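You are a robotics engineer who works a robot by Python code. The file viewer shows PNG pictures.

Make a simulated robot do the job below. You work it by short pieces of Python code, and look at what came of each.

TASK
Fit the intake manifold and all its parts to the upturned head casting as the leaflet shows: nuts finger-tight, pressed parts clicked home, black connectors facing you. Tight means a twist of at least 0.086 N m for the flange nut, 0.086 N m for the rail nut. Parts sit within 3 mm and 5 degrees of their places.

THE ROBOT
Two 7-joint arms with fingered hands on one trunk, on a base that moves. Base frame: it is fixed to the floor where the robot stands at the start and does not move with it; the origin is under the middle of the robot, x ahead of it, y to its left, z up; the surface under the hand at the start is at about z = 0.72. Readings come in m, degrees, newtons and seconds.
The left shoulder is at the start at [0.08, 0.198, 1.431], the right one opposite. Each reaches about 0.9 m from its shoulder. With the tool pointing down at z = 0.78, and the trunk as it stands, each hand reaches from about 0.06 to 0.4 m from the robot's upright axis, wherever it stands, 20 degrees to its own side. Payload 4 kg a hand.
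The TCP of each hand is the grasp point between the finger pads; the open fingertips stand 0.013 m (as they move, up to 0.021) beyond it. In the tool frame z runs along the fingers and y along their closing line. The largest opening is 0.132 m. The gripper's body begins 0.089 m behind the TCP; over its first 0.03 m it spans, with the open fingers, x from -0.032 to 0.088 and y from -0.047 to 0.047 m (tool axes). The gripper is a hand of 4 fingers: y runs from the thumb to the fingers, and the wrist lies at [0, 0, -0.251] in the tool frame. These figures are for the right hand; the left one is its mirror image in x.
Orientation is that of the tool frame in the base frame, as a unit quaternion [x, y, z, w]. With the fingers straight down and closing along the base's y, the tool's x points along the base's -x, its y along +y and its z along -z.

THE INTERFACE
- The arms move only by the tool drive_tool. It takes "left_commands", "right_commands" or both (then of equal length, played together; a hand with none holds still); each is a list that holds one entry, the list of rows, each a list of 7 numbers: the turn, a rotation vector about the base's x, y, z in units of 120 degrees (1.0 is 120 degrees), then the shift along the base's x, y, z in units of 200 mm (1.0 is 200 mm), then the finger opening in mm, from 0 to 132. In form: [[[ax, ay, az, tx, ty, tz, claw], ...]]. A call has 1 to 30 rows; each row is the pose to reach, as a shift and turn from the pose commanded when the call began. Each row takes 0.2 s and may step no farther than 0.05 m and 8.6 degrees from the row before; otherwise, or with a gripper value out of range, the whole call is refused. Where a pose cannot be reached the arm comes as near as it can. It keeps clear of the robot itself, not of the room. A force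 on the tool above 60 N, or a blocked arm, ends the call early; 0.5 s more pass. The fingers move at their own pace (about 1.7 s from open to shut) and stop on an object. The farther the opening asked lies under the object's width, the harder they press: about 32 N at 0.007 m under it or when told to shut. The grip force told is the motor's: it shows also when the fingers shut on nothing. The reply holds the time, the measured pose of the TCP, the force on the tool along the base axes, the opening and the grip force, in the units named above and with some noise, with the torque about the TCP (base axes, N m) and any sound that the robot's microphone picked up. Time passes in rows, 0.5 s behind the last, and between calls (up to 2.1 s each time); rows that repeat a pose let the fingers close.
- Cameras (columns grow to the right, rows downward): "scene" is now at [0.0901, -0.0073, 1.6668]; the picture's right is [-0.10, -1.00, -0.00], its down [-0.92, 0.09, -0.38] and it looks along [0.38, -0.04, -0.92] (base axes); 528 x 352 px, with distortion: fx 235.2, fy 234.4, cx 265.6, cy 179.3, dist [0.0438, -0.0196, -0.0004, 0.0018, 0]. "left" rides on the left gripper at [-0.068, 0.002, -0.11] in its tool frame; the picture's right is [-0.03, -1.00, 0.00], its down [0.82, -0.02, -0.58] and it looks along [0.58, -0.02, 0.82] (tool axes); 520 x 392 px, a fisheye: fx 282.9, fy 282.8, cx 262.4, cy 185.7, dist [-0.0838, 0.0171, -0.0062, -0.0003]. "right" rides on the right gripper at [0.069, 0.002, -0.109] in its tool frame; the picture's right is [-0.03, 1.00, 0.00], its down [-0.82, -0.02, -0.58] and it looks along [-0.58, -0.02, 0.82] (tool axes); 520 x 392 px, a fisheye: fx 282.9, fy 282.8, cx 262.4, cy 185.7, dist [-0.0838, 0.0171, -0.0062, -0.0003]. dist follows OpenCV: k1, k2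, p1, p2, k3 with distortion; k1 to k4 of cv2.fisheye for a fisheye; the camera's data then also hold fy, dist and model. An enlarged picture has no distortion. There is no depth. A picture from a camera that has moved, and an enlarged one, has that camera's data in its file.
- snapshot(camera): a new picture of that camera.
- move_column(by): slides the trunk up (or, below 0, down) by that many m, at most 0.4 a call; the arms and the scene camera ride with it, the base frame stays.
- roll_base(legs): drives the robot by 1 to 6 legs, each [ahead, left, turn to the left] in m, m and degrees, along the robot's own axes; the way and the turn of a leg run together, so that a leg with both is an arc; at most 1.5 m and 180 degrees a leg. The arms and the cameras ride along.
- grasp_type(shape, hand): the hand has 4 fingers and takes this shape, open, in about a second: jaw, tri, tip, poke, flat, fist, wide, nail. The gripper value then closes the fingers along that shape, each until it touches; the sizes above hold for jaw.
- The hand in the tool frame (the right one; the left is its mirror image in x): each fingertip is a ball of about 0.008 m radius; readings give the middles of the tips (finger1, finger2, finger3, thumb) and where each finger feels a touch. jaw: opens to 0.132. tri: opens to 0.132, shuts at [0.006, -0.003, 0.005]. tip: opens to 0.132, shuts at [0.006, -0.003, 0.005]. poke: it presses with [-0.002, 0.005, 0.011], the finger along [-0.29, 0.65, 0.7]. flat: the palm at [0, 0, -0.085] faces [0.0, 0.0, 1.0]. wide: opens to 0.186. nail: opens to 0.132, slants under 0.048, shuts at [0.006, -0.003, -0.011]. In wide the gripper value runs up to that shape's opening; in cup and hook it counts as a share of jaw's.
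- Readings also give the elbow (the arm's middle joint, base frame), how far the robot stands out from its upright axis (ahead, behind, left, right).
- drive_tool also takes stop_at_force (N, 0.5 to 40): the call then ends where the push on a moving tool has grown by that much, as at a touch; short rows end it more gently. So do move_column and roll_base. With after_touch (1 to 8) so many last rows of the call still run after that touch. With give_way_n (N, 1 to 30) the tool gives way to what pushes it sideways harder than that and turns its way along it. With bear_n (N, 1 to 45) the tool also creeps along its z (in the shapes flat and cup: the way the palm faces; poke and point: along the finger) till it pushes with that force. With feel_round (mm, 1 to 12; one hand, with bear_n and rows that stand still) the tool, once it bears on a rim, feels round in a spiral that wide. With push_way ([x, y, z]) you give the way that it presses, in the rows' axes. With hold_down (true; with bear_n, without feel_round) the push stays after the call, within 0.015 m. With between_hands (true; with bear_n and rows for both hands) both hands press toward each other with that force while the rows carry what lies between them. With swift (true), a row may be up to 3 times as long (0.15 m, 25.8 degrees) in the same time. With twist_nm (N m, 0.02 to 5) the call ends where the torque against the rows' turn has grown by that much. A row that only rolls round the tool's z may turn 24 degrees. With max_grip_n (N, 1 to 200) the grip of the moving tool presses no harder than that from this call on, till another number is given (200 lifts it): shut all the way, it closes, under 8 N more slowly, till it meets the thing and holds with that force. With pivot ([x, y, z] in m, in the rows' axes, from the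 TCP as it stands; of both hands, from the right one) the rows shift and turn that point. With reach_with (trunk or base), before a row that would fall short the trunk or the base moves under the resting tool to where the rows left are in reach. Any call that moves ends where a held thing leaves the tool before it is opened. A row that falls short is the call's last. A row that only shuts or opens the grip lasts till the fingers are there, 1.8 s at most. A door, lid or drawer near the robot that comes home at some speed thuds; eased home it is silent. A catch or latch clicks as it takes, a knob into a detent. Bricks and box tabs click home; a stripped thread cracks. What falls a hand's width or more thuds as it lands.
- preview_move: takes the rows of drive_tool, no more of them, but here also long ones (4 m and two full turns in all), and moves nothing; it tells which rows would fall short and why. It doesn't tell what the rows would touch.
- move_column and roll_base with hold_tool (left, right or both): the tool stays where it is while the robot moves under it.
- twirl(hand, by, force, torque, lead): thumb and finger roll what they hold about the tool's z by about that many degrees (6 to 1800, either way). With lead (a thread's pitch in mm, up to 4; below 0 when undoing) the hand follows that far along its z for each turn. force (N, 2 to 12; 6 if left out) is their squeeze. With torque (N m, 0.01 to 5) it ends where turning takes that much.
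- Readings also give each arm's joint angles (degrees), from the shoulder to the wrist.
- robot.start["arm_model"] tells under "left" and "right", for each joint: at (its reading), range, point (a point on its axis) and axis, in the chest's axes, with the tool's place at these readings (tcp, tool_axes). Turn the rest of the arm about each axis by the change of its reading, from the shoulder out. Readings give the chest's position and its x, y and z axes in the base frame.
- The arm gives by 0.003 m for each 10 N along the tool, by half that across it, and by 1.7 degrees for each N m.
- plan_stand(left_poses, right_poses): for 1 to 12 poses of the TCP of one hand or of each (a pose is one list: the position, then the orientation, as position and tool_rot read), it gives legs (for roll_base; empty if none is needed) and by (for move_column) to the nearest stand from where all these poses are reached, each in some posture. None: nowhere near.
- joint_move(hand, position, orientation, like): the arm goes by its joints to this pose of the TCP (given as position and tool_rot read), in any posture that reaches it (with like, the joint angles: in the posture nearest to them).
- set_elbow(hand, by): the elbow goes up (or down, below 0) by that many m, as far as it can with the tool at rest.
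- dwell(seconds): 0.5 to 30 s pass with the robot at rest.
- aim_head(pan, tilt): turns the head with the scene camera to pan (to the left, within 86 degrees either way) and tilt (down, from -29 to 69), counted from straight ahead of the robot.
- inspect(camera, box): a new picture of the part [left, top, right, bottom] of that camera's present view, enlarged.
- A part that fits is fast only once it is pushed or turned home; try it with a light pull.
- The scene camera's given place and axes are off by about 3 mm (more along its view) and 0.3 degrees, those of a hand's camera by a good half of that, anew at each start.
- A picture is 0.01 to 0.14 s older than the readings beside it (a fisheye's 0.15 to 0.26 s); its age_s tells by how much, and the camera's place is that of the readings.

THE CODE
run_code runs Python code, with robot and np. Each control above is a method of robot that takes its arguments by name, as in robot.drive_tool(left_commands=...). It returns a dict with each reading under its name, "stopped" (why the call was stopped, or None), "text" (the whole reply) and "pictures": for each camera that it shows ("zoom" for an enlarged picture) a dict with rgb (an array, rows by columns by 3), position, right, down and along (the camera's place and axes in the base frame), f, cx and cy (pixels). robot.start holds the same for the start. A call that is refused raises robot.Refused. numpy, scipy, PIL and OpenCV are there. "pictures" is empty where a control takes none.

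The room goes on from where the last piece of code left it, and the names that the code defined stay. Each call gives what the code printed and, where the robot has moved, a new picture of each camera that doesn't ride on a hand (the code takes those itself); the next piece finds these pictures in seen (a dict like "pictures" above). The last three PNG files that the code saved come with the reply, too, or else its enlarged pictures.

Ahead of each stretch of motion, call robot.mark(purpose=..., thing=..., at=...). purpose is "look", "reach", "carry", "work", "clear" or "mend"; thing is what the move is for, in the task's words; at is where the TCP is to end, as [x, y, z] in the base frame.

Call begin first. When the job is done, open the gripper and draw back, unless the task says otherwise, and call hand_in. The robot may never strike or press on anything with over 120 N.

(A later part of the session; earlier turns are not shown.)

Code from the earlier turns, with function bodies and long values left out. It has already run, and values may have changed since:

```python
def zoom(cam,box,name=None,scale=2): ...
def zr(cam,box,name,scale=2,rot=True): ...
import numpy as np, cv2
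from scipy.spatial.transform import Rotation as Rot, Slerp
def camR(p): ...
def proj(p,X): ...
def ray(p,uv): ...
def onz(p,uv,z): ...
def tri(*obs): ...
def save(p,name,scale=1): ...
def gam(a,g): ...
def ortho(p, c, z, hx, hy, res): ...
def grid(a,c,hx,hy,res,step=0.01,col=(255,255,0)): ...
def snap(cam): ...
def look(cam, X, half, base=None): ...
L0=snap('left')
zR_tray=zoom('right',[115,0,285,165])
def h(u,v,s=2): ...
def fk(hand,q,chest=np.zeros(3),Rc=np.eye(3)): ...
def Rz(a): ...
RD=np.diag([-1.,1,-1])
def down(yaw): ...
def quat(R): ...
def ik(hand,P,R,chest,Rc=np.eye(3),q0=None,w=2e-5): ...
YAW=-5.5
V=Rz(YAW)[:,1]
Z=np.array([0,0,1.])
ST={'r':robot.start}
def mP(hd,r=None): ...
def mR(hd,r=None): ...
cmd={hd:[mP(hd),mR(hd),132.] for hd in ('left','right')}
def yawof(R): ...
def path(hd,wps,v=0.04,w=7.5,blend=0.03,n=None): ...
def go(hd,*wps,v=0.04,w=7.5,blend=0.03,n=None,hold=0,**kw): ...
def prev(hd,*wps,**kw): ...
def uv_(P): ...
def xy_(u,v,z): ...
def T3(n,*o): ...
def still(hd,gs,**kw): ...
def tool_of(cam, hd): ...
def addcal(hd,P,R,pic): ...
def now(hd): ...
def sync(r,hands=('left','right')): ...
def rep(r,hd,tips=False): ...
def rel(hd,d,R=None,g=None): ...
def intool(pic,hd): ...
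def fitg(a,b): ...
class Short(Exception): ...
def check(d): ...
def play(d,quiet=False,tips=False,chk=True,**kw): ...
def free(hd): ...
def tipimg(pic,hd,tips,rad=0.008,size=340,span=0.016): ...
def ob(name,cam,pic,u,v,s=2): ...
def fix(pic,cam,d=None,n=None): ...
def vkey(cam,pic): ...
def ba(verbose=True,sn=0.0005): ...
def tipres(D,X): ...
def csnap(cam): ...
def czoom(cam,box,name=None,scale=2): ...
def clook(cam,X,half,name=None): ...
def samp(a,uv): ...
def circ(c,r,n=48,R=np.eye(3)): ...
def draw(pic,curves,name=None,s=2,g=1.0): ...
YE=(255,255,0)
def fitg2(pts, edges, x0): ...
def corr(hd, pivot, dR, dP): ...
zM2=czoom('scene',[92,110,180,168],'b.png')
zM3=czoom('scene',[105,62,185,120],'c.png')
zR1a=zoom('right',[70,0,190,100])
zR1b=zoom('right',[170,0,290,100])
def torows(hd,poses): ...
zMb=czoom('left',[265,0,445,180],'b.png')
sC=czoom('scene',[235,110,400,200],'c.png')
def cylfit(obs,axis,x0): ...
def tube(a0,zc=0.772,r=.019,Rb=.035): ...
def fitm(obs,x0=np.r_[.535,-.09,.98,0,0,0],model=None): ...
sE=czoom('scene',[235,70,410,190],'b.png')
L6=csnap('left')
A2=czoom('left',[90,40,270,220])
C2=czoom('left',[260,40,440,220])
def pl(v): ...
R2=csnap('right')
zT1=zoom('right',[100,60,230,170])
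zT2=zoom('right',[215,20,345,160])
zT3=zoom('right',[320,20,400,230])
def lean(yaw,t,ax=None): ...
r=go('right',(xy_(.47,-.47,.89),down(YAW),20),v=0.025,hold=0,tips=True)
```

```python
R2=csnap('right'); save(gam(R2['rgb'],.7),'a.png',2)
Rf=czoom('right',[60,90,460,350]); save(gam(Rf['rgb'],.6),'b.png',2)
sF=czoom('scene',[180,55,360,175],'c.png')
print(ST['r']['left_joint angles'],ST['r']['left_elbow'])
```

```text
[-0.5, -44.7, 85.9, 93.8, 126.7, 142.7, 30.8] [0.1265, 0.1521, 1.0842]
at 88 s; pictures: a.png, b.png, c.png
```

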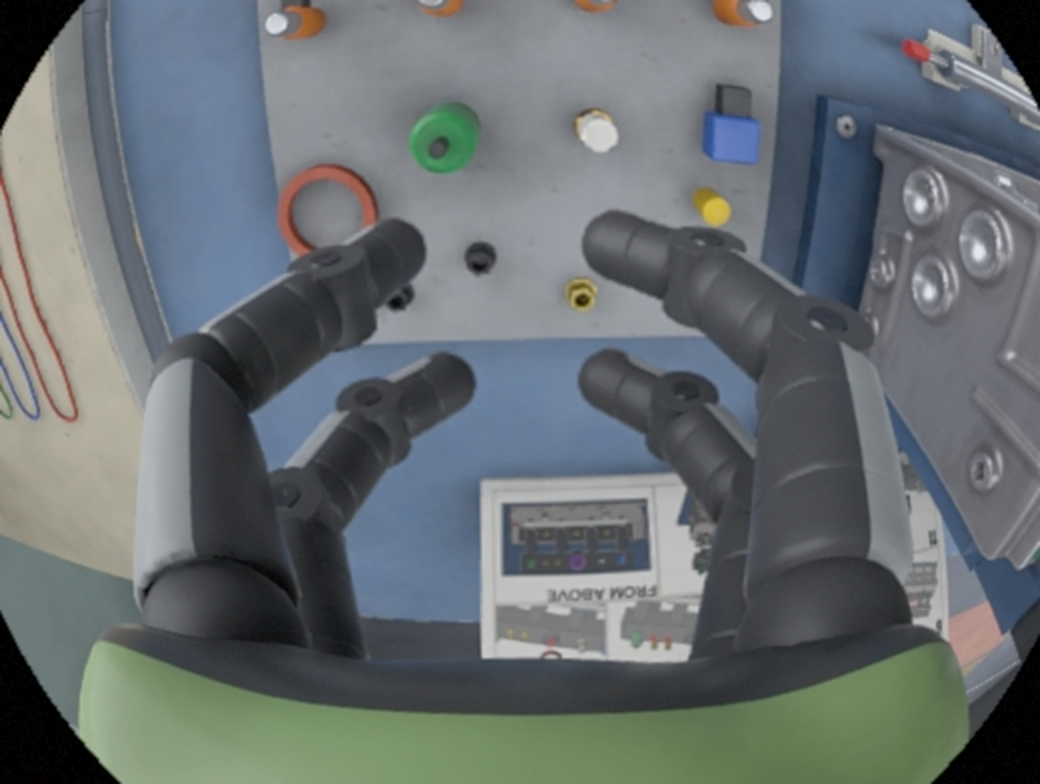

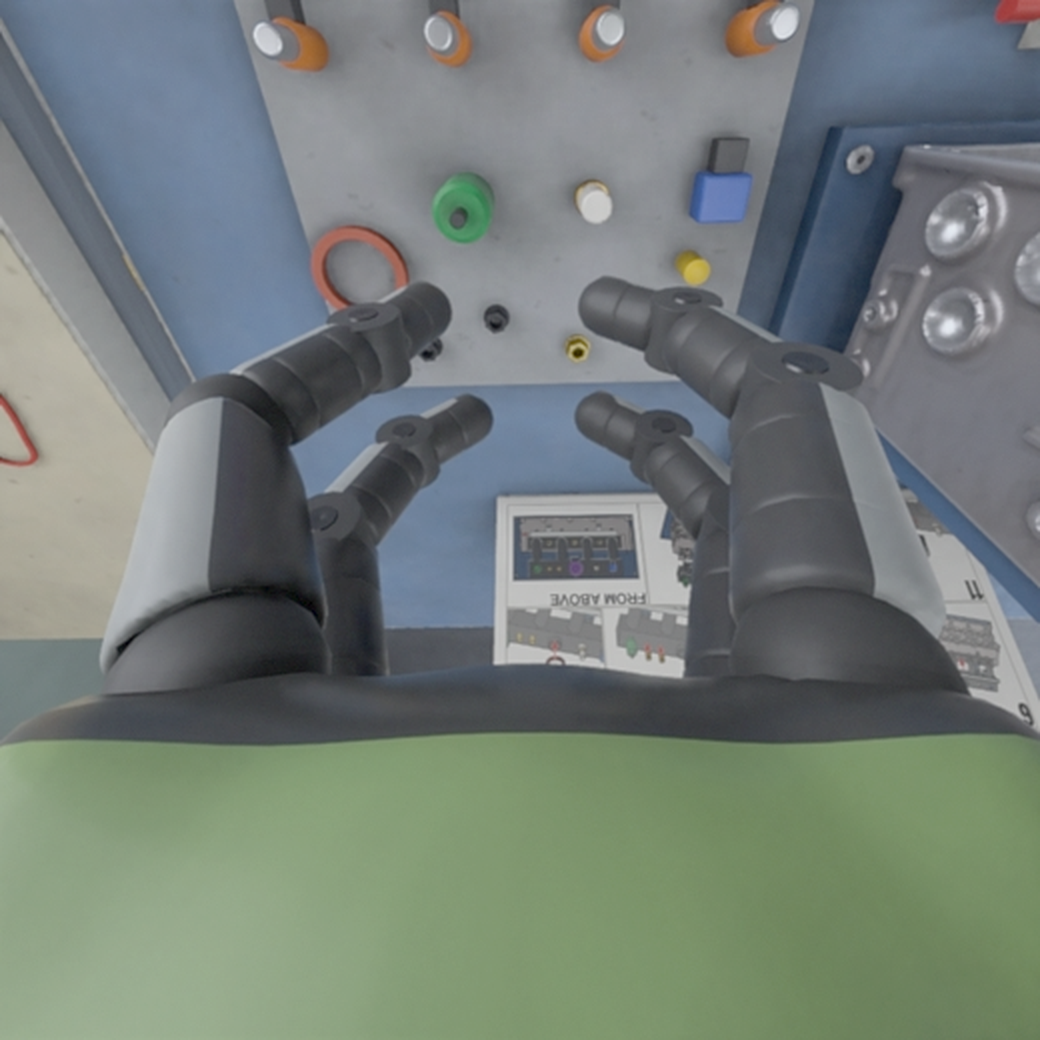

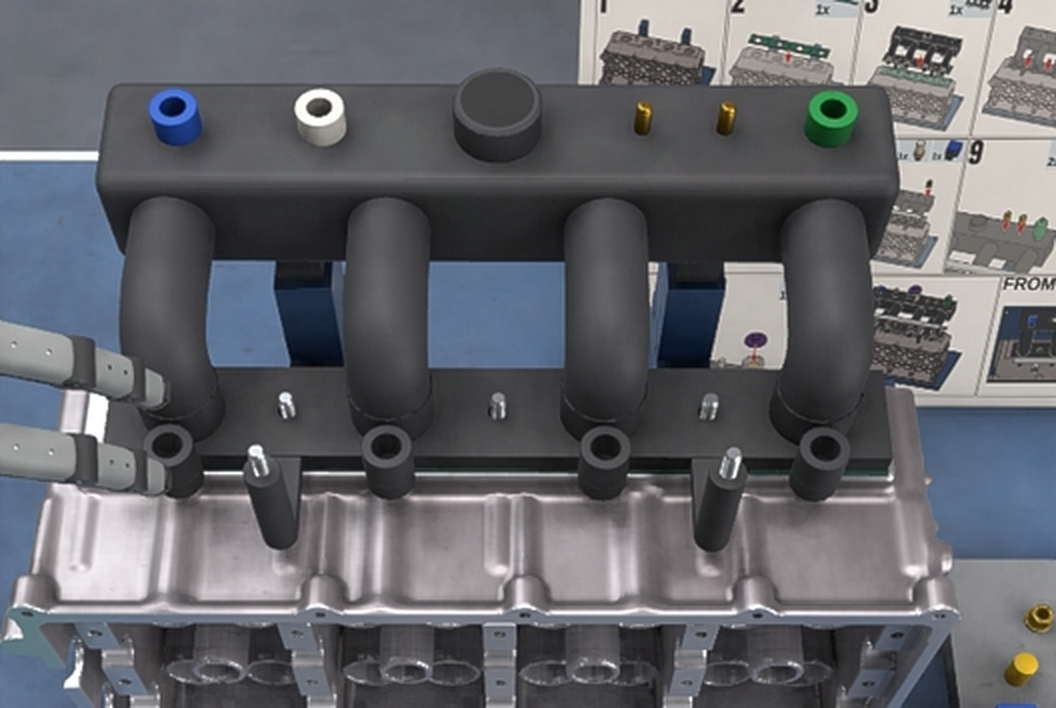

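```python
def tframe(pic,hd):
    raw=pic.get('raw',pic); P,R=tool_of(raw,hd); q=dict(fix(raw,hd)); q['position']=R.T@(q['position']-P)
    for k in ('right','down','along'): q[k]=R.T@np.asarray(q[k])
    return q
def onx(p,uv,x):
    o,d=ray(p,uv); return o+d*(x-o[0])/d[0]
q=tframe(Rf,'right')
for off in (.008,.010,.012):
    print(off,'DIP1',onx(q,h(686,298),.018+off),'DIP2',onx(q,h(663,424),-.018+off),'PIP1',onx(q,h(804,364),.018+off),'DIP3',onx(q,h(404,429),-.018+off),'PIP3',onx(q,h(323,517),-.018+off),'DIPt',onx(q,h(365,314),.018+off))
print('tips',[onx(q,h(*p),x) for p,x in (((607,304),.018),((597,415),-.018),((471,415),-.018),((424,308),.018))])
print('MCP',onx(q,h(835,700),.018),onx(q,h(215,700),.018),'thumb PIP',onx(q,h(225,425),.018))
print('PIP1 rim',onx(q,h(748,355),.028),onx(q,h(861,372),.028),'DIP1 rim',onx(q,h(655,295),.027),onx(q,h(722,301),.027))
ql=tframe(dict(L0),'left'); print('open',onx(ql,h(180,275),-.028),onx(ql,h(141,360),-.028),onx(ql,h(237,408),.008))
r=robot.dwell(seconds=0.5); ST['r']=r; rep(r,'right',True)
```

```text
0.008 DIP1 [ 0.026   0.0362 -0.0104] DIP2 [-0.01    0.0356 -0.0118] PIP1 [ 0.026   0.0479 -0.0422] DIP3 [-0.01   -0.0369 -0.0116] PIP3 [-0.01   -0.0477 -0.0433] DIPt [ 0.026  -0.0381 -0.0152]
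0.01 DIP1 [ 0.028   0.0344 -0.0154] DIP2 [-0.008   0.0347 -0.0144] PIP1 [ 0.028   0.0456 -0.0456] DIP3 [-0.008  -0.0359 -0.0142] PIP3 [-0.008  -0.0464 -0.0451] DIPt [ 0.028  -0.0362 -0.0199]
0.012 DIP1 [ 0.03    0.0327 -0.0204] DIP2 [-0.006   0.0338 -0.017 ] PIP1 [ 0.03    0.0433 -0.049 ] DIP3 [-0.006  -0.0349 -0.0169] PIP3 [-0.006  -0.0451 -0.0469] DIPt [ 0.03   -0.0342 -0.0247]
tips [array([0.018 , 0.0206, 0.0067]), array([-0.018 ,  0.0196,  0.004 ]), array([-0.018 , -0.0208,  0.0055]), array([ 0.018 , -0.0303,  0.0071])]
MCP [ 0.018   0.0288 -0.0922] [ 0.018  -0.0316 -0.0915] thumb PIP [ 0.018  -0.0565 -0.0458]
PIP1 rim [ 0.028   0.0377 -0.0421] [ 0.028   0.0533 -0.0486] DIP1 rim [ 0.027   0.0288 -0.0106] [ 0.027   0.0427 -0.0152]
open [-0.028   0.0695 -0.0221] [-0.028   0.0592 -0.052 ] [ 0.008   0.0667 -0.0189]
R t88.9 [ 0.4241 -0.5114  0.8909] uv [ 0.4712 -0.4684] yaw -5.6 tilt [0.  0.1] F [0.4, 0.1, 0.3] M [-0.01, 0.02, 0.0] op 0.0199 gf 0.1
   tips [[0.0179, 0.0162, 0.0057], [-0.0174, 0.0168, 0.0052], [-0.018, -0.0169, 0.0052], [0.0179, -0.0184, 0.0048]]
   | right_mean force: [0.2, 0.37, 0.03] | stops so far: 1
at 89 s; pictures: scene
```

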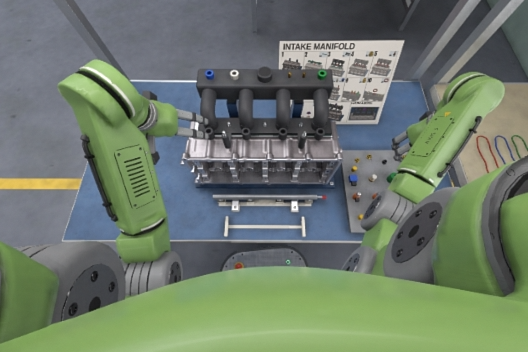

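```python
def runner_pts(zc=.056,Rb=.032,n=8):
    p=[(0,0),(0,zc-Rb)]+[(Rb*(1-np.cos(t)),zc-Rb+Rb*np.sin(t)) for t in np.linspace(0,np.pi/2,n+1)[1:]]+[(.05,zc),(.07,zc)]
    return np.array(p)
def sph(pic,c,r):
    d=c-pic['position']; d/=np.linalg.norm(d); e1=np.cross(d,Z); e1/=np.linalg.norm(e1); return circ(c,r,32,np.stack([e1,np.cross(d,e1),d],1))
zM2c=fix(zM2['raw'],'scene'); zM3c=fix(zM3['raw'],'scene')
for nm,pic,aa in (('a.png',zM2c,(-.1604,-.0535)),('b.png',zM3c,(.1604,.0535))):
    cv=[(sph(pic,xy_(.6919+a,.4572+b,.7147+z),.0205),YE) for a in aa[:1] for b,z in runner_pts()[1:]]
    draw(pic,cv,nm,g=.6)
cv=[(sph(zMb,xy_(.6919+a,.4572+b,.7147+z),.0205),YE) for a in (-.1604,) for b,z in runner_pts()[1:]]
draw(zMb,cv,'c.png',g=.6);
```

```text
at 89 s; pictures: a.png, b.png, c.png
```

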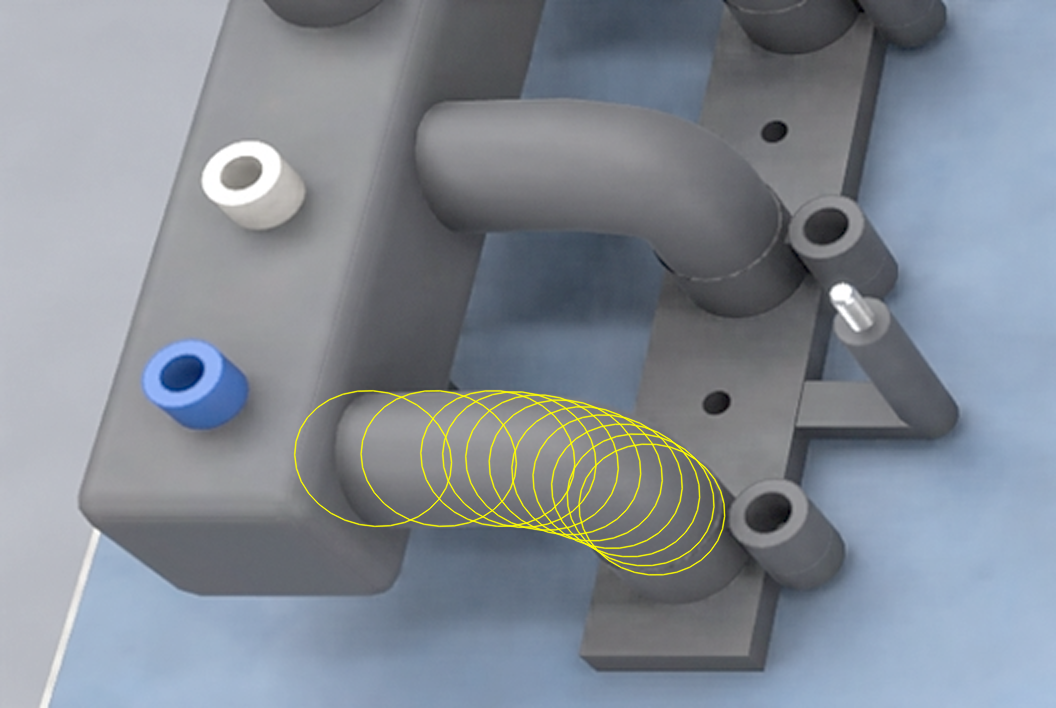

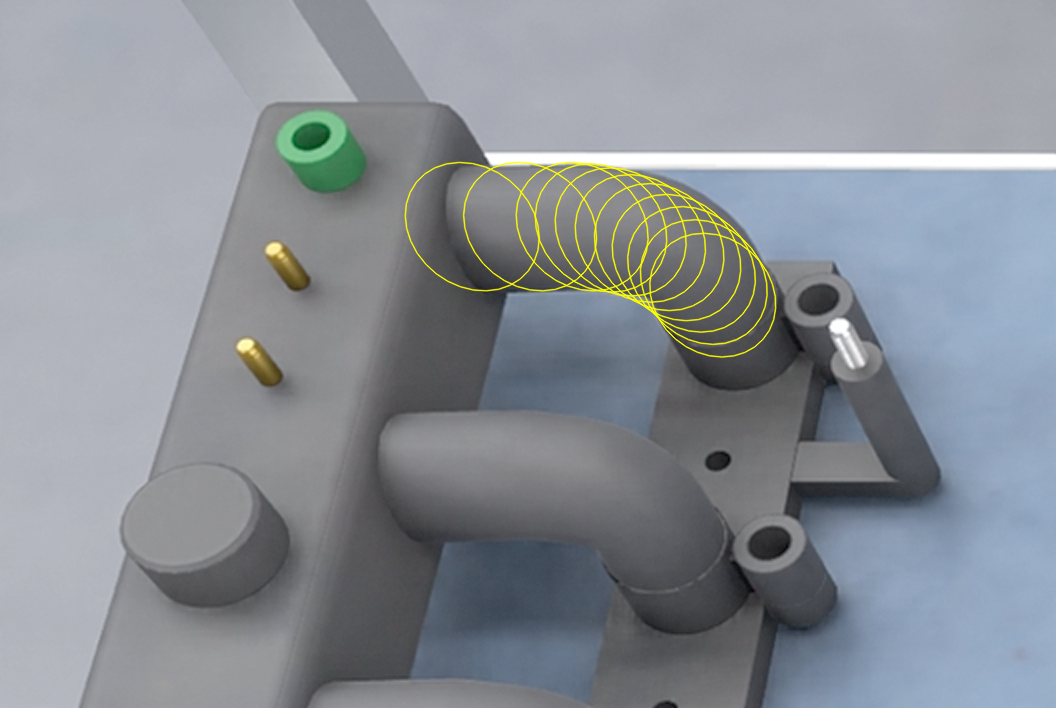

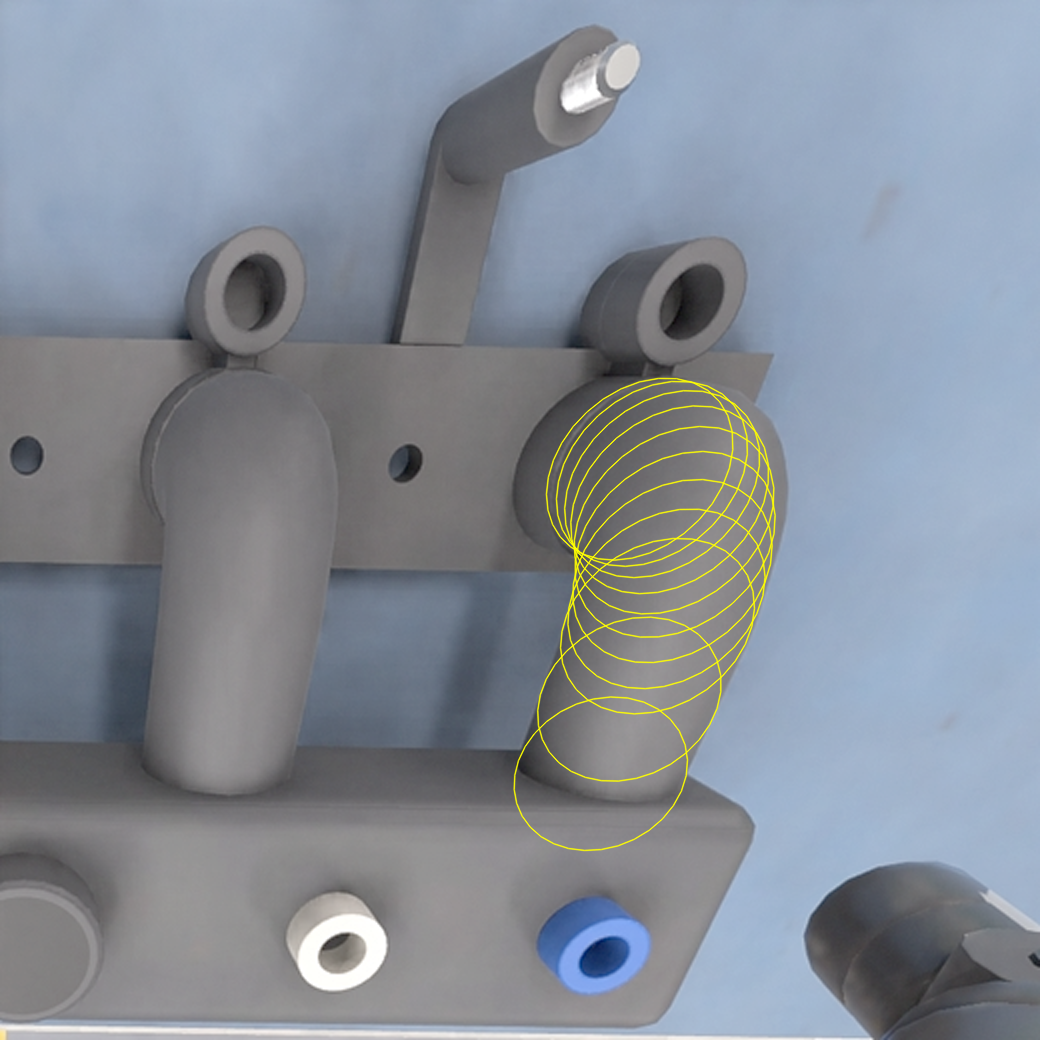

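```python
lib9=r'''
def runner_pts(zc=.0555,Rb=.026,n=6):
    p=[(0,0),(0,zc-Rb)]+[(Rb*(1-np.cos(t)),zc-Rb+Rb*np.sin(t)) for t in np.linspace(0,np.pi/2,n+1)[1:]]+[(.075,zc)]
    return np.array(p)
RP=runner_pts()
def dseg(X,A,B):
    d=B-A; t=np.clip((X-A)@d/(d@d),0,1); return np.linalg.norm(X-A-t[...,None]*d,axis=-1)
def dcyl(X,c,r,z0,z1):
    a=np.hypot(X[...,0]-c[0],X[...,1]-c[1])-r; b=np.abs(X[...,2]-(z0+z1)/2)-(z1-z0)/2
    return np.hypot(np.maximum(a,0),np.maximum(b,0))+np.minimum(np.maximum(a,b),0)
def dbox(X,lo,hi):
    lo=np.array(lo);hi=np.array(hi); q=np.abs(X-(lo+hi)/2)-(hi-lo)/2
    return np.linalg.norm(np.maximum(q,0),axis=-1)+np.minimum(q.max(-1),0)
XTRA={}
def sdf(X,parts=False):
    # manifold frame: x to the right, y away, z up from the flange's top
    Y=X.copy(); ax=np.abs(X[...,0]); Y[...,0]=np.minimum(np.abs(ax-.0535),np.abs(ax-.1604))
    o={}
    o['runner']=np.min([dseg(Y,np.r_[0,RP[i]],np.r_[0,RP[i+1]]) for i in range(len(RP)-1)],0)-.0205
    o['seat']=dcyl(Y,(0,-.036),.0125,-.008,.0226)
    Y2=X.copy(); Y2[...,0]=np.abs(ax-.1072)
    o['post']=np.minimum(dcyl(Y2,(0,-.068),.008,-.01,.0506),dcyl(Y2,(0,-.068),.0035,0,.0652))
    o['bracket']=dbox(Y2,(-.008,-.068,-.01),(.008,-.02,0))
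    o['flange']=dbox(X,(-.2,-.027,-.02),(.2,.027,0))
    o['casting']=dbox(X,(-.25,-.105,-.2),(.22,.036,-.022))
    o['plenum']=dbox(X,(-.19,.070,.012),(.19,.14,.081))
    for k,f in XTRA.items(): o[k]=f(X)
    return o if parts else np.min(list(o.values()),0)
def finger(yt,shape='tip'):
    if shape=='nail': tip=(yt,-.011); dip=(yt+.0225,-.018); pip=(.047+(yt-.008)*.55,-.045)
    else: tip=(yt,.005); dip=(np.interp(yt,[.008,.02,.04,.074],[.0245,.0345,.052,.068]),np.interp(yt,[.008,.02,.074],[-.0125,-.014,-.019])); pip=(np.interp(yt,[.008,.02,.04,.074],[.041,.046,.055,.060]),np.interp(yt,[.008,.02,.074],[-.043,-.045,-.052]))
    J=np.array([tip,dip,pip,(.030,-.092)]); rr=[.008,.009,.010,.011]; out=[]
    for i in range(3):
        for t in np.linspace(0,1,5)[:-1]: out.append((*(J[i]*(1-t)+J[i+1]*t),rr[i]*(1-t)+rr[i+1]*t))
    return np.array(out)
def handpts(ya,yp,xa=.018,shape='tip'):
    S=[]
    for x,yt in ((xa,ya),(-xa,yp)):
        for s in (1,-1):
            f=finger(yt,shape); S.append(np.c_[np.full(len(f),x),s*f[:,0],f[:,1],f[:,2]])
    S.append(np.array([(x,y,z,.012) for x in (-.02,0,.02) for y in (-.035,-.018,0,.018,.035) for z in (-.1,-.125)]+[(x,y,-.112,.014) for x in (.05,.075) for y in (-.005,.005)]+[(0,0,z,.042) for z in (-.17,-.21,-.25)]))
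    return np.vstack(S)
'''
open('lib9.py','w').write(lib9); exec(lib9)
# tool attitude in manifold frame: heading psi of the closing line, pitch th about it
def att(psi,th,ro=0): return Rz(psi)@Rot.from_euler('yx',[th,ro],degrees=True).as_matrix()@RD
def clear(Rt,c,xa,ya=.0135,yp=.009,det=False):
    H=handpts(ya,yp,xa); X=(H[:,:3]-[xa,0,.005])@Rt.T+c
    o=sdf(X,True); d={k:(v-H[:,3]) for k,v in o.items()}
    if det: return {k:(round(v.min()*1000,1),int(v.argmin())) for k,v in d.items() if v.min()<.004}
    d['flange']=d['flange']+.006
    return min(v.min() for v in d.values())
for a0 in (0,.1072):
  for z0 in (.0095,.021):
    print('stud',a0,'z',z0)
    ths=np.arange(-70,71,10)
    for psi in range(0,91,10):
        print('%3d'%psi,' '.join('%4.0f'%(1000*max(clear(att(psi,th,ro),np.array([a0,0,z0]),.018) for ro in (-8,0,8))) for th in ths))
    for psi in range(100,181,10):
        print('%3d'%psi,' '.join('%4.0f'%(1000*max(clear(att(psi,th,ro),np.array([a0,0,z0]),.018) for ro in (-8,0,8))) for th in ths))
    print('   ',' '.join('%4d'%t for t in ths))
```

```text
stud 0 z 0.0095
  0  -21  -13  -25  -15   -5   -7   -8  -13  -20  -24  -16  -19  -25  -26  -46
 10  -16  -14  -21  -20   -9  -10  -11  -12  -14  -24  -22  -14  -24  -36  -53
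 20  -16  -14  -17  -22  -13  -10  -12  -15  -16  -17  -27  -17  -19  -35  -58
 30  -19  -19  -18  -23  -16  -12  -15  -19  -22  -24  -26  -27  -25  -42  -52
 40  -24  -23  -20  -24  -18  -15  -16  -21  -27  -25  -23  -23  -32  -42  -68
 50  -25  -25  -23  -21  -17  -17  -20  -22  -23  -18  -15  -23  -41  -42  -47
 60  -17  -17  -17  -16  -15  -20  -20  -22  -21  -17  -21  -28  -41  -42  -41
 70  -10  -10  -11  -12  -16  -17  -21  -23  -25  -23  -26  -28  -43  -42  -42
 80   -4   -6   -7   -9  -11  -15  -19  -24  -23  -20  -20  -27  -44  -43  -41
 90   -8   -3   -5   -8  -11  -13  -16  -18  -18  -20  -20  -27  -45  -42  -40
100   -4   -6   -7   -9  -11  -15  -19  -24  -23  -20  -20  -27  -44  -43  -41
110  -10  -10  -11  -12  -16  -17  -21  -23  -25  -23  -26  -28  -43  -42  -42
120  -17  -17  -17  -16  -15  -20  -20  -22  -21  -17  -21  -28  -41  -42  -41
130  -25  -25  -23  -21  -17  -17  -20  -22  -23  -18  -15  -23  -41  -42  -47
140  -24  -23  -20  -24  -18  -15  -16  -21  -27  -25  -23  -23  -32  -42  -68
150  -19  -19  -18  -23  -16  -12  -15  -19  -22  -24  -26  -27  -25  -42  -52
160  -16  -14  -17  -22  -13  -10  -12  -15  -16  -17  -27  -17  -19  -35  -58
170  -16  -14  -21  -20   -9  -10  -11  -12  -14  -24  -22  -14  -24  -36  -53
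180  -21  -13  -25  -15   -5   -7   -8  -13  -20  -24  -16  -19  -25  -26  -46
     -70  -60  -50  -40  -30  -20  -10    0   10   20   30   40   50   60   70
stud 0 z 0.021
  0  -17  -21  -19   -8   -5   -7   -8  -12  -19  -25  -21  -14  -19  -24  -39
 10  -14  -19  -21  -12   -7   -9  -11  -12  -12  -19  -25  -16  -14  -25  -51
 20  -13  -16  -25  -16   -8   -9  -12  -15  -16  -17  -22  -23  -17  -24  -54
 30  -19  -19  -21  -18  -11  -11  -13  -18  -21  -24  -26  -26  -25  -34  -52
 40  -23  -22  -23  -18  -12  -13  -15  -19  -24  -26  -24  -23  -29  -37  -59
 50  -23  -21  -19  -15  -12  -15  -18  -19  -25  -20  -15  -21  -30  -40  -47
 60  -16  -15  -14  -12  -12  -15  -17  -18  -24  -18  -18  -25  -31  -40  -42
 70   -9   -9   -8   -9  -13  -13  -17  -19  -21  -23  -24  -28  -34  -40  -40
 80   -3   -3   -6   -7   -8  -11  -14  -18  -20  -21  -22  -27  -34  -41  -40
 90    0   -0   -1   -3   -6   -8  -10  -13  -17  -18  -18  -23  -34  -41  -40
100   -3   -3   -6   -7   -8  -11  -14  -18  -20  -21  -22  -27  -34  -41  -40
110   -9   -9   -8   -9  -13  -13  -17  -19  -21  -23  -24  -28  -34  -40  -40
120  -16  -15  -14  -12  -12  -15  -17  -18  -24  -18  -18  -25  -31  -40  -42
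130  -23  -21  -19  -15  -12  -15  -18  -19  -25  -20  -15  -21  -30  -40  -47
140  -23  -22  -23  -18  -12  -13  -15  -19  -24  -26  -24  -23  -29  -37  -59
150  -19  -19  -21  -18  -11  -11  -13  -18  -21  -24  -26  -26  -25  -34  -52
160  -13  -16  -25  -16   -8   -9  -12  -15  -16  -17  -22  -23  -17  -24  -54
170  -14  -19  -21  -12   -7   -9  -11  -12  -12  -19  -25  -16  -14  -25  -51
180  -17  -21  -19   -8   -5   -7   -8  -12  -19  -25  -21  -14  -19  -24  -39
     -70  -60  -50  -40  -30  -20  -10    0   10   20   30   40   50   60   70
stud 0.1072 z 0.0095
  0  -21  -13  -25  -15   -6   -7   -9  -13  -21  -24  -15  -19  -25  -17  -10
 10  -16  -14  -21  -20   -9  -10  -12  -12  -14  -24  -22  -14  -25  -16  -10
 20  -15  -14  -17  -22  -12  -10  -13  -15  -16  -17  -26  -17  -19  -22  -13
 30  -17  -18  -18  -23  -16  -12  -15  -19  -22  -24  -26  -27  -24  -24  -20
 40  -25  -23  -20  -24  -18  -15  -16  -22  -27  -25  -23  -24  -32  -31  -32
 50  -25  -25  -23  -21  -17  -18  -19  -22  -23  -18  -15  -23  -41  -38  -36
 60  -17  -17  -17  -16  -15  -20  -21  -22  -21  -17  -21  -28  -41  -41  -41
 70   -9  -10  -10  -12  -17  -17  -21  -23  -25  -23  -27  -28  -43  -42  -41
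 80   -3   -6   -7   -9  -11  -15  -19  -24  -24  -20  -20  -27  -44  -43  -41
 90   -8   -3   -6   -8  -11  -14  -16  -19  -18  -20  -20  -27  -45  -42  -40
100   -4   -5   -7   -9  -11  -15  -19  -23  -23  -21  -20  -27  -44  -43  -41
110  -10  -10  -11  -11  -16  -18  -21  -24  -25  -23  -26  -28  -43  -42  -42
120  -17  -17  -17  -17  -15  -20  -20  -22  -22  -17  -21  -28  -41  -42  -41
130  -25  -25  -23  -21  -18  -17  -20  -22  -23  -18  -15  -23  -41  -42  -47
140  -24  -23  -19  -24  -19  -15  -15  -21  -26  -25  -23  -23  -32  -42  -68
150  -17  -17  -17  -23  -17  -12  -14  -19  -22  -24  -26  -27  -25  -42  -57
160  -16  -14  -17  -22  -13  -10  -12  -15  -16  -17  -27  -17  -18  -35  -58
170  -16  -14  -21  -20  -10   -9  -11  -12  -14  -24  -22  -14  -24  -36  -54
180  -15  -13  -25  -16   -5   -7   -8  -12  -20  -24  -16  -19  -25  -26  -46
     -70  -60  -50  -40  -30  -20  -10    0   10   20   30   40   50   60   70
stud 0.1072 z 0.021
  0  -17  -21  -19   -8   -5   -7   -9  -13  -19  -26  -21  -13  -19  -21  -18
 10  -14  -19  -21  -12   -7  -10  -12  -12  -12  -20  -25  -16  -14  -23  -16
 20  -13  -16  -24  -16   -8  -10  -12  -15  -16  -17  -22  -23  -15  -23  -17
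 30  -17  -16  -21  -18  -11  -11  -14  -18  -21  -24  -26  -26  -24  -23  -26
 40  -23  -22  -22  -17  -12  -13  -15  -19  -24  -26  -24  -23  -29  -31  -34
 50  -23  -21  -19  -15  -12  -15  -18  -19  -26  -20  -15  -21  -30  -40  -39
 60  -16  -15  -14  -12  -13  -15  -17  -19  -24  -18  -18  -25  -31  -40  -39
 70   -9   -9   -8   -9  -13  -12  -17  -19  -21  -23  -24  -28  -34  -40  -40
 80   -3   -3   -6   -7   -8  -11  -14  -18  -20  -21  -22  -27  -34  -41  -40
 90    0   -1   -1   -3   -6   -8  -11  -13  -17  -19  -18  -23  -34  -41  -40
100   -4   -4   -6   -8   -9  -10  -14  -18  -20  -21  -22  -27  -34  -41  -40
110  -10   -9   -9   -9  -13  -13  -17  -19  -21  -23  -24  -28  -34  -40  -40
120  -16  -15  -14  -12  -12  -15  -17  -18  -24  -18  -18  -25  -31  -40  -42
130  -23  -21  -19  -16  -12  -15  -17  -19  -25  -20  -15  -21  -30  -40  -47
140  -23  -22  -23  -18  -12  -13  -14  -19  -24  -26  -24  -23  -29  -37  -59
150  -17  -16  -21  -18  -11  -10  -13  -17  -21  -24  -26  -26  -25  -34  -52
160  -13  -16  -25  -17   -8   -9  -12  -14  -16  -17  -22  -23  -17  -24  -54
170  -14  -19  -21  -13   -6   -9  -11  -12  -12  -19  -25  -17  -14  -25  -51
180  -14  -21  -19   -8   -5   -7   -8  -12  -18  -25  -21  -14  -19  -24  -40
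     -70  -60  -50  -40  -30  -20  -10    0   10   20   30   40   50   60   70
at 89 s; pictures: none, as the robot has not moved
```

```python
zN=czoom('right',[265,125,315,175],'a.png')
zT4=czoom('right',[120,0,270,150],'b.png'); zT5=czoom('right',[255,0,405,150],'c.png')
```

```text
at 89 s; pictures: a.png, b.png, c.png
```

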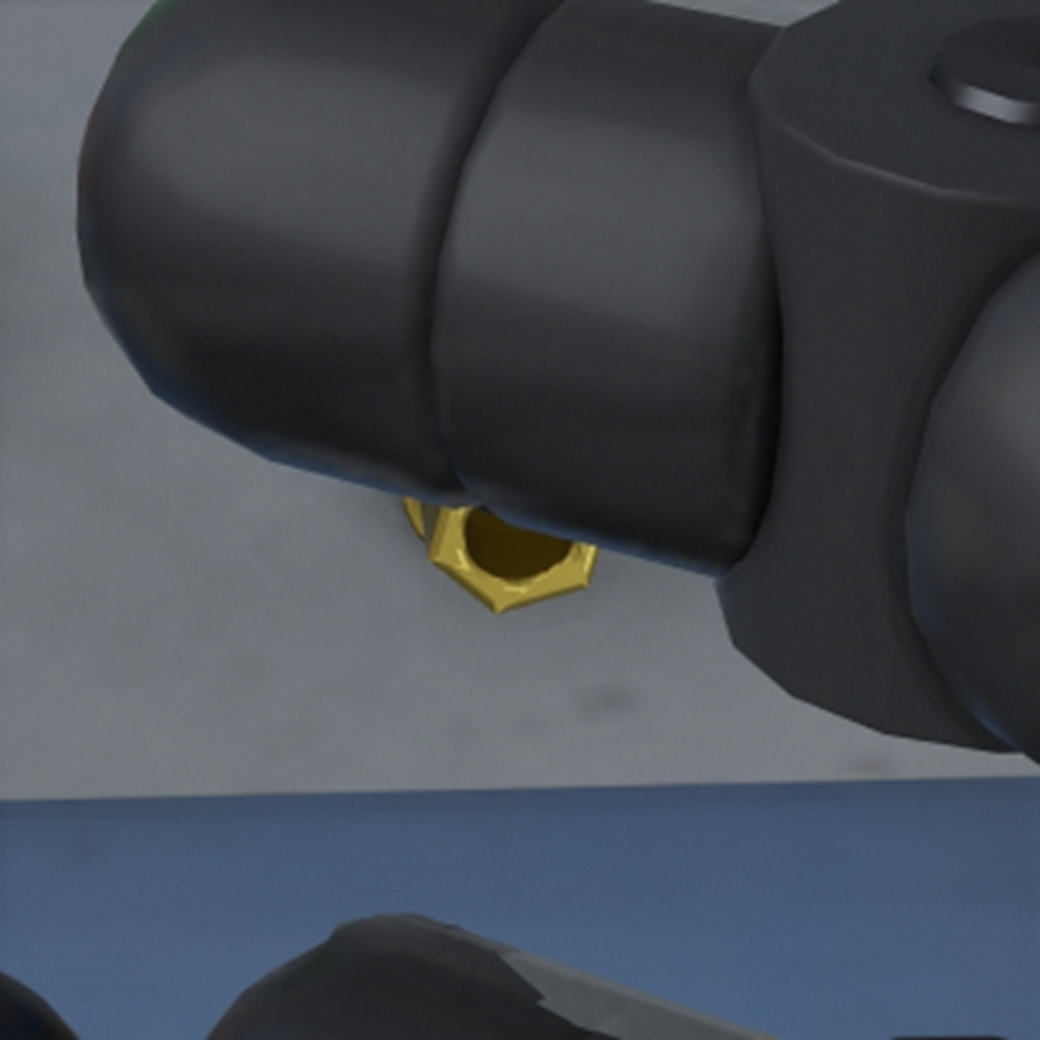

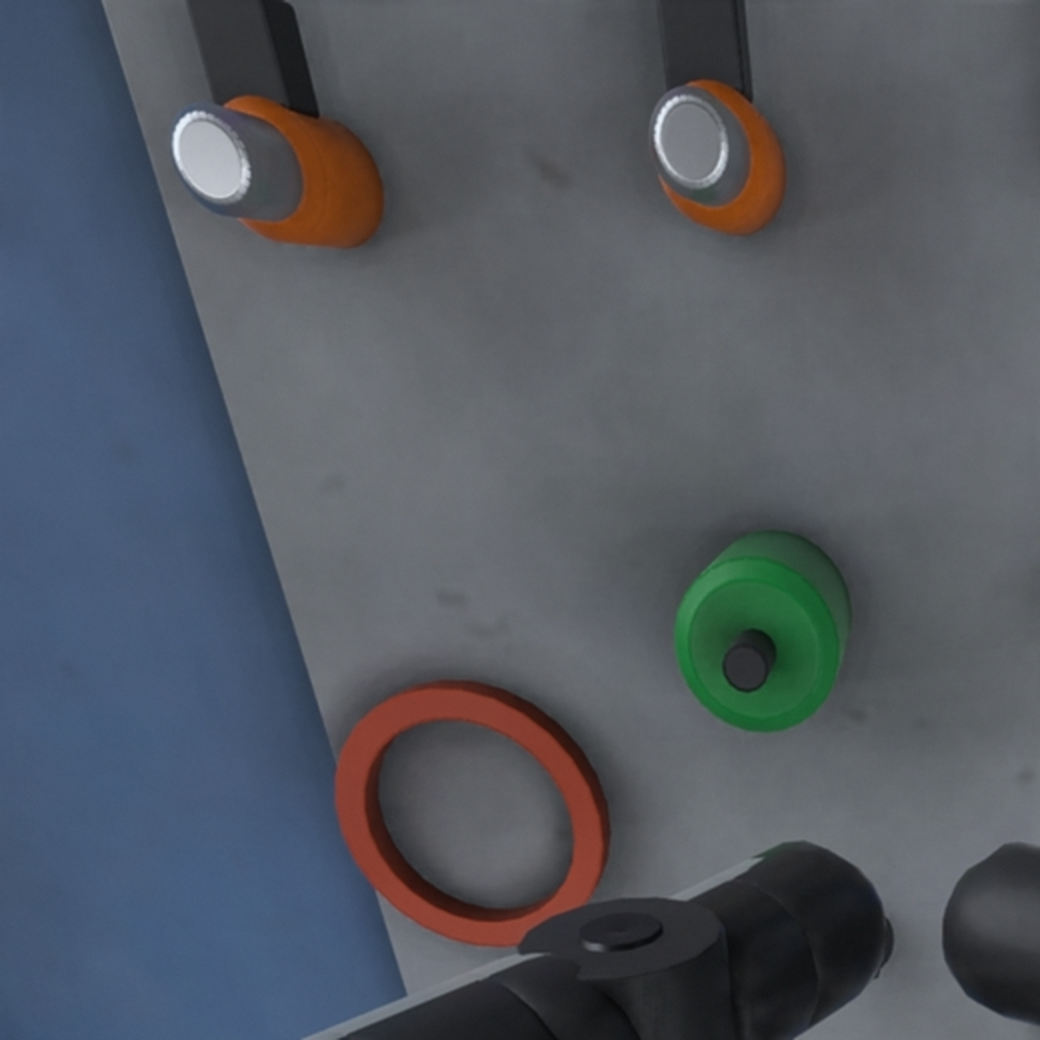

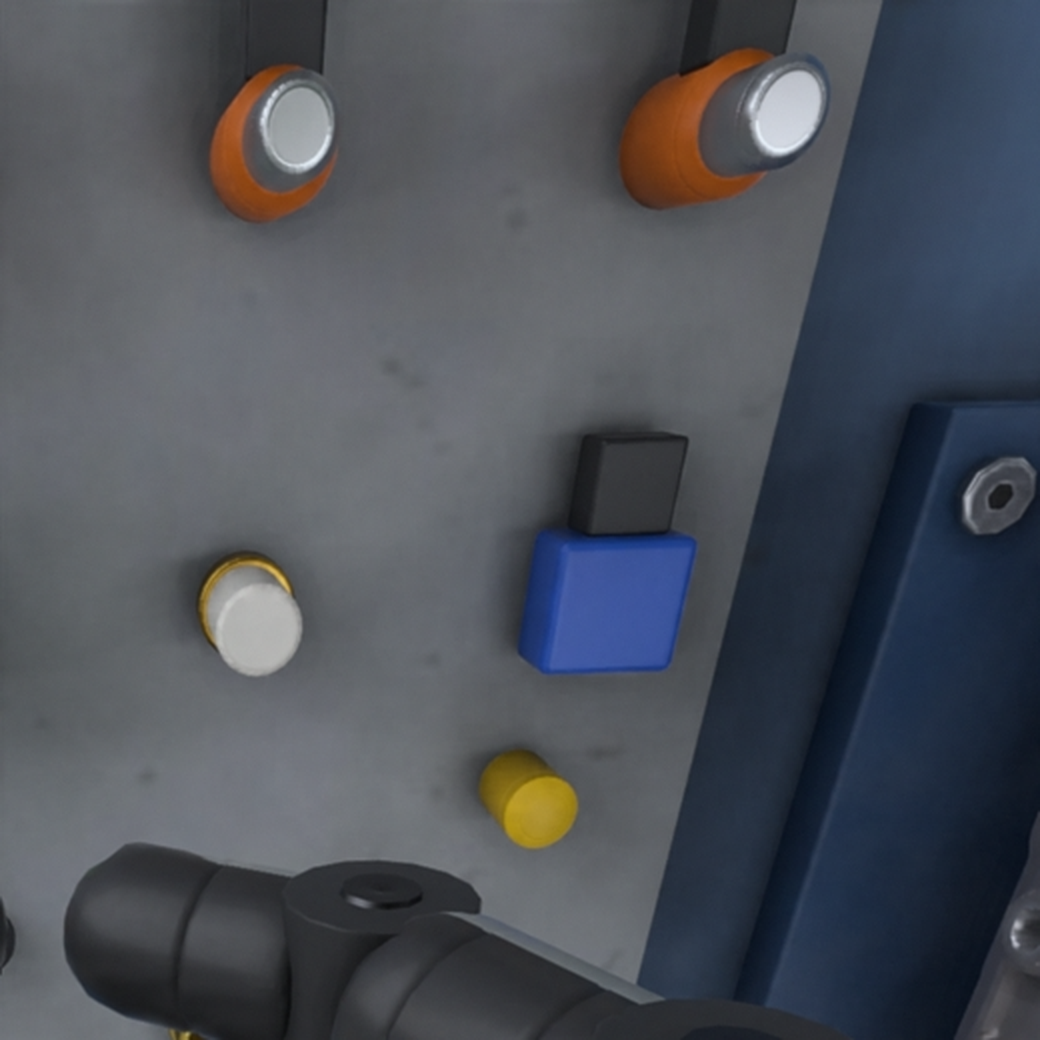

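```python
for n,p in dict(nutC=(220,374),bnut2=(300,371),bnut1=(411,319),greenT=(307,135)).items(): ob(n,'right',zT1,*p,s=1)
for n,p in dict(nutA=(256,403),nutB=(135,444),capA=(318,302),white=(129,189),blue_c=(351,172)).items(): ob(n,'right',zT2,*p,s=1)
ob('boltNR','right',zT3,281,108,s=1); ob('boltFR','right',zT3,205,465,s=1)
for n,p in dict(inj4=(209,156),inj3=(689,140),greenT=(745,666)).items(): ob(n,'right',zT4['raw'],*p)
for n,p in dict(inj2=(298,127),inj1=(789,111),white=(258,629),capA=(539,811),blue_c=(619,605),boltNR=(999,496)).items(): ob(n,'right',zT5['raw'],*p)
for n,p in dict(inj4=(224,486),inj3=(447,505),greenT=(471,731),bnut1=(553,877),capB=(875,255),purple=(305,173)).items(): ob(n,'right',zR_tray,*p)
ob('studR','left',A2['raw'],379,346); ob('studM','left',A2['raw'],1011,362); ob('studL','left',C2['raw'],628,385)
ob('studL','scene',sC['raw'],305,332); ob('studM','scene',sC['raw'],552,333); ob('studR','scene',sC['raw'],799,334)
ob('studL','scene',sF['raw'],284,398); ob('studM','scene',sF['raw'],499,399); ob('studR','scene',sF['raw'],711,400)
X=ba(2)
save(zR1a,'a.png',2); save(zR1b,'b.png',2)
c=X['nutA']; save(grid(ortho(fix(zT2,'right'),c,c[2],.015,.015,.00004),c,.015,.015,.00004,.005),'c.png')
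```

```text
left [-0.3  0.7  1.9] [ 0.07 -0.03  0.12] +- [0.4 0.5 0.5] [0.11 0.11 0.12]
right [0.2 3.3 0.6] [-0.02 -0.07 -0.01] +- [0.5 0.7 0.6] [0.12 0.1  0.1 ]
scene [ 0.3 -1.2 -0.3] [-0.28  0.02 -0.02] +- [1.6 1.9 1.3] [0.13 0.11 0.1 ]
nutA         [ 0.5343 -0.3926  0.7295] [0.5 1.5 0.3]
nutB         [ 0.5499 -0.4402  0.73  ] [0.5 1.  0.3]
nutC         [ 0.5462 -0.5731  0.7324] [0.4 0.3 0.2 0.1]
bnut2        [ 0.5459 -0.5412  0.732 ] [0.4 0.7 0.6 0.3]
capA         [ 0.4938 -0.3727  0.7404] [0.2 0.2 0.5 0.4]
white        [ 0.4553 -0.4346  0.7473] [0.4 0.3 0.7 0.5]
inj1         [ 0.3847 -0.3633  0.7625] [0.5 0.9 0.2]
inj2         [ 0.3845 -0.4341  0.762 ] [0.5 0.4 0.2]
blue_c       [ 0.4543 -0.3641  0.7388] [0.6 0.9 0.7 0.5]
studR        [ 0.5402 -0.1454  0.9568] [0.4 0.4 1.3 0.5 0.3 0.3 0.5 0.2]
studL        [0.5408 0.0699 0.9573] [0.2 0.3 0.4 0.2 0.6]
studM        [ 0.5405 -0.0379  0.9571] [0.2 0.7 0.6 0.2 0.2 0.1 0.3]
cFR          [ 0.5756 -0.2419  0.929 ] [2.5 0.2 1.5 0.8]
boltFR       [ 0.6705 -0.2878  0.7218] [0.2 0.5 0.4]
boltNR       [ 0.4403 -0.2866  0.7206] [0.5 0.9 0.3 0.1]
holeNR       [ 0.4354 -0.2578  0.9221] [0.4 0.1 0.6]
gmid         [0.4587 0.2794 0.7042] [0.1 0.4 0.1 0.3]
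gnear        [0.3514 0.2804 0.704 ] [0.3 0.2 0.6 0.1]
gbig         [0.4056 0.2797 0.7036] [0.2 0.4 0.1]
plateNL      [0.4274 0.2223 0.7161] [0.8 1.  0.5]
postRa       [ 0.629  -0.1307  0.933 ] [0.3 0.2 0.6]
postRb       [ 0.6291 -0.1614  0.9329] [0.8 0.3 0.1 0.3]
railpost     [0.5838 0.3893 0.7781] [0.2 0.2]
postLa       [0.6294 0.0846 0.9327] [0.3 0.6]
postLb       [0.6301 0.0533 0.9318] [0.1 0.1]
postLc       [0.6297 0.0846 0.8703] [0.2 0.2 0.3]
postLd       [0.6294 0.0538 0.8707] [0.5 0.5 1. ]
cFL          [0.5766 0.1786 0.9285] [0. 0.]
bnut1        [ 0.5314 -0.4974  0.7181] [0.1 0.3]
greenT       [ 0.4551 -0.5054  0.7675] [0.6 0.5 0.5]
inj4         [ 0.3838 -0.5764  0.7612] [0.4 0.7]
inj3         [ 0.384  -0.5053  0.7615] [0.4 0.8]
at 89 s; pictures: a.png, b.png, c.png
```

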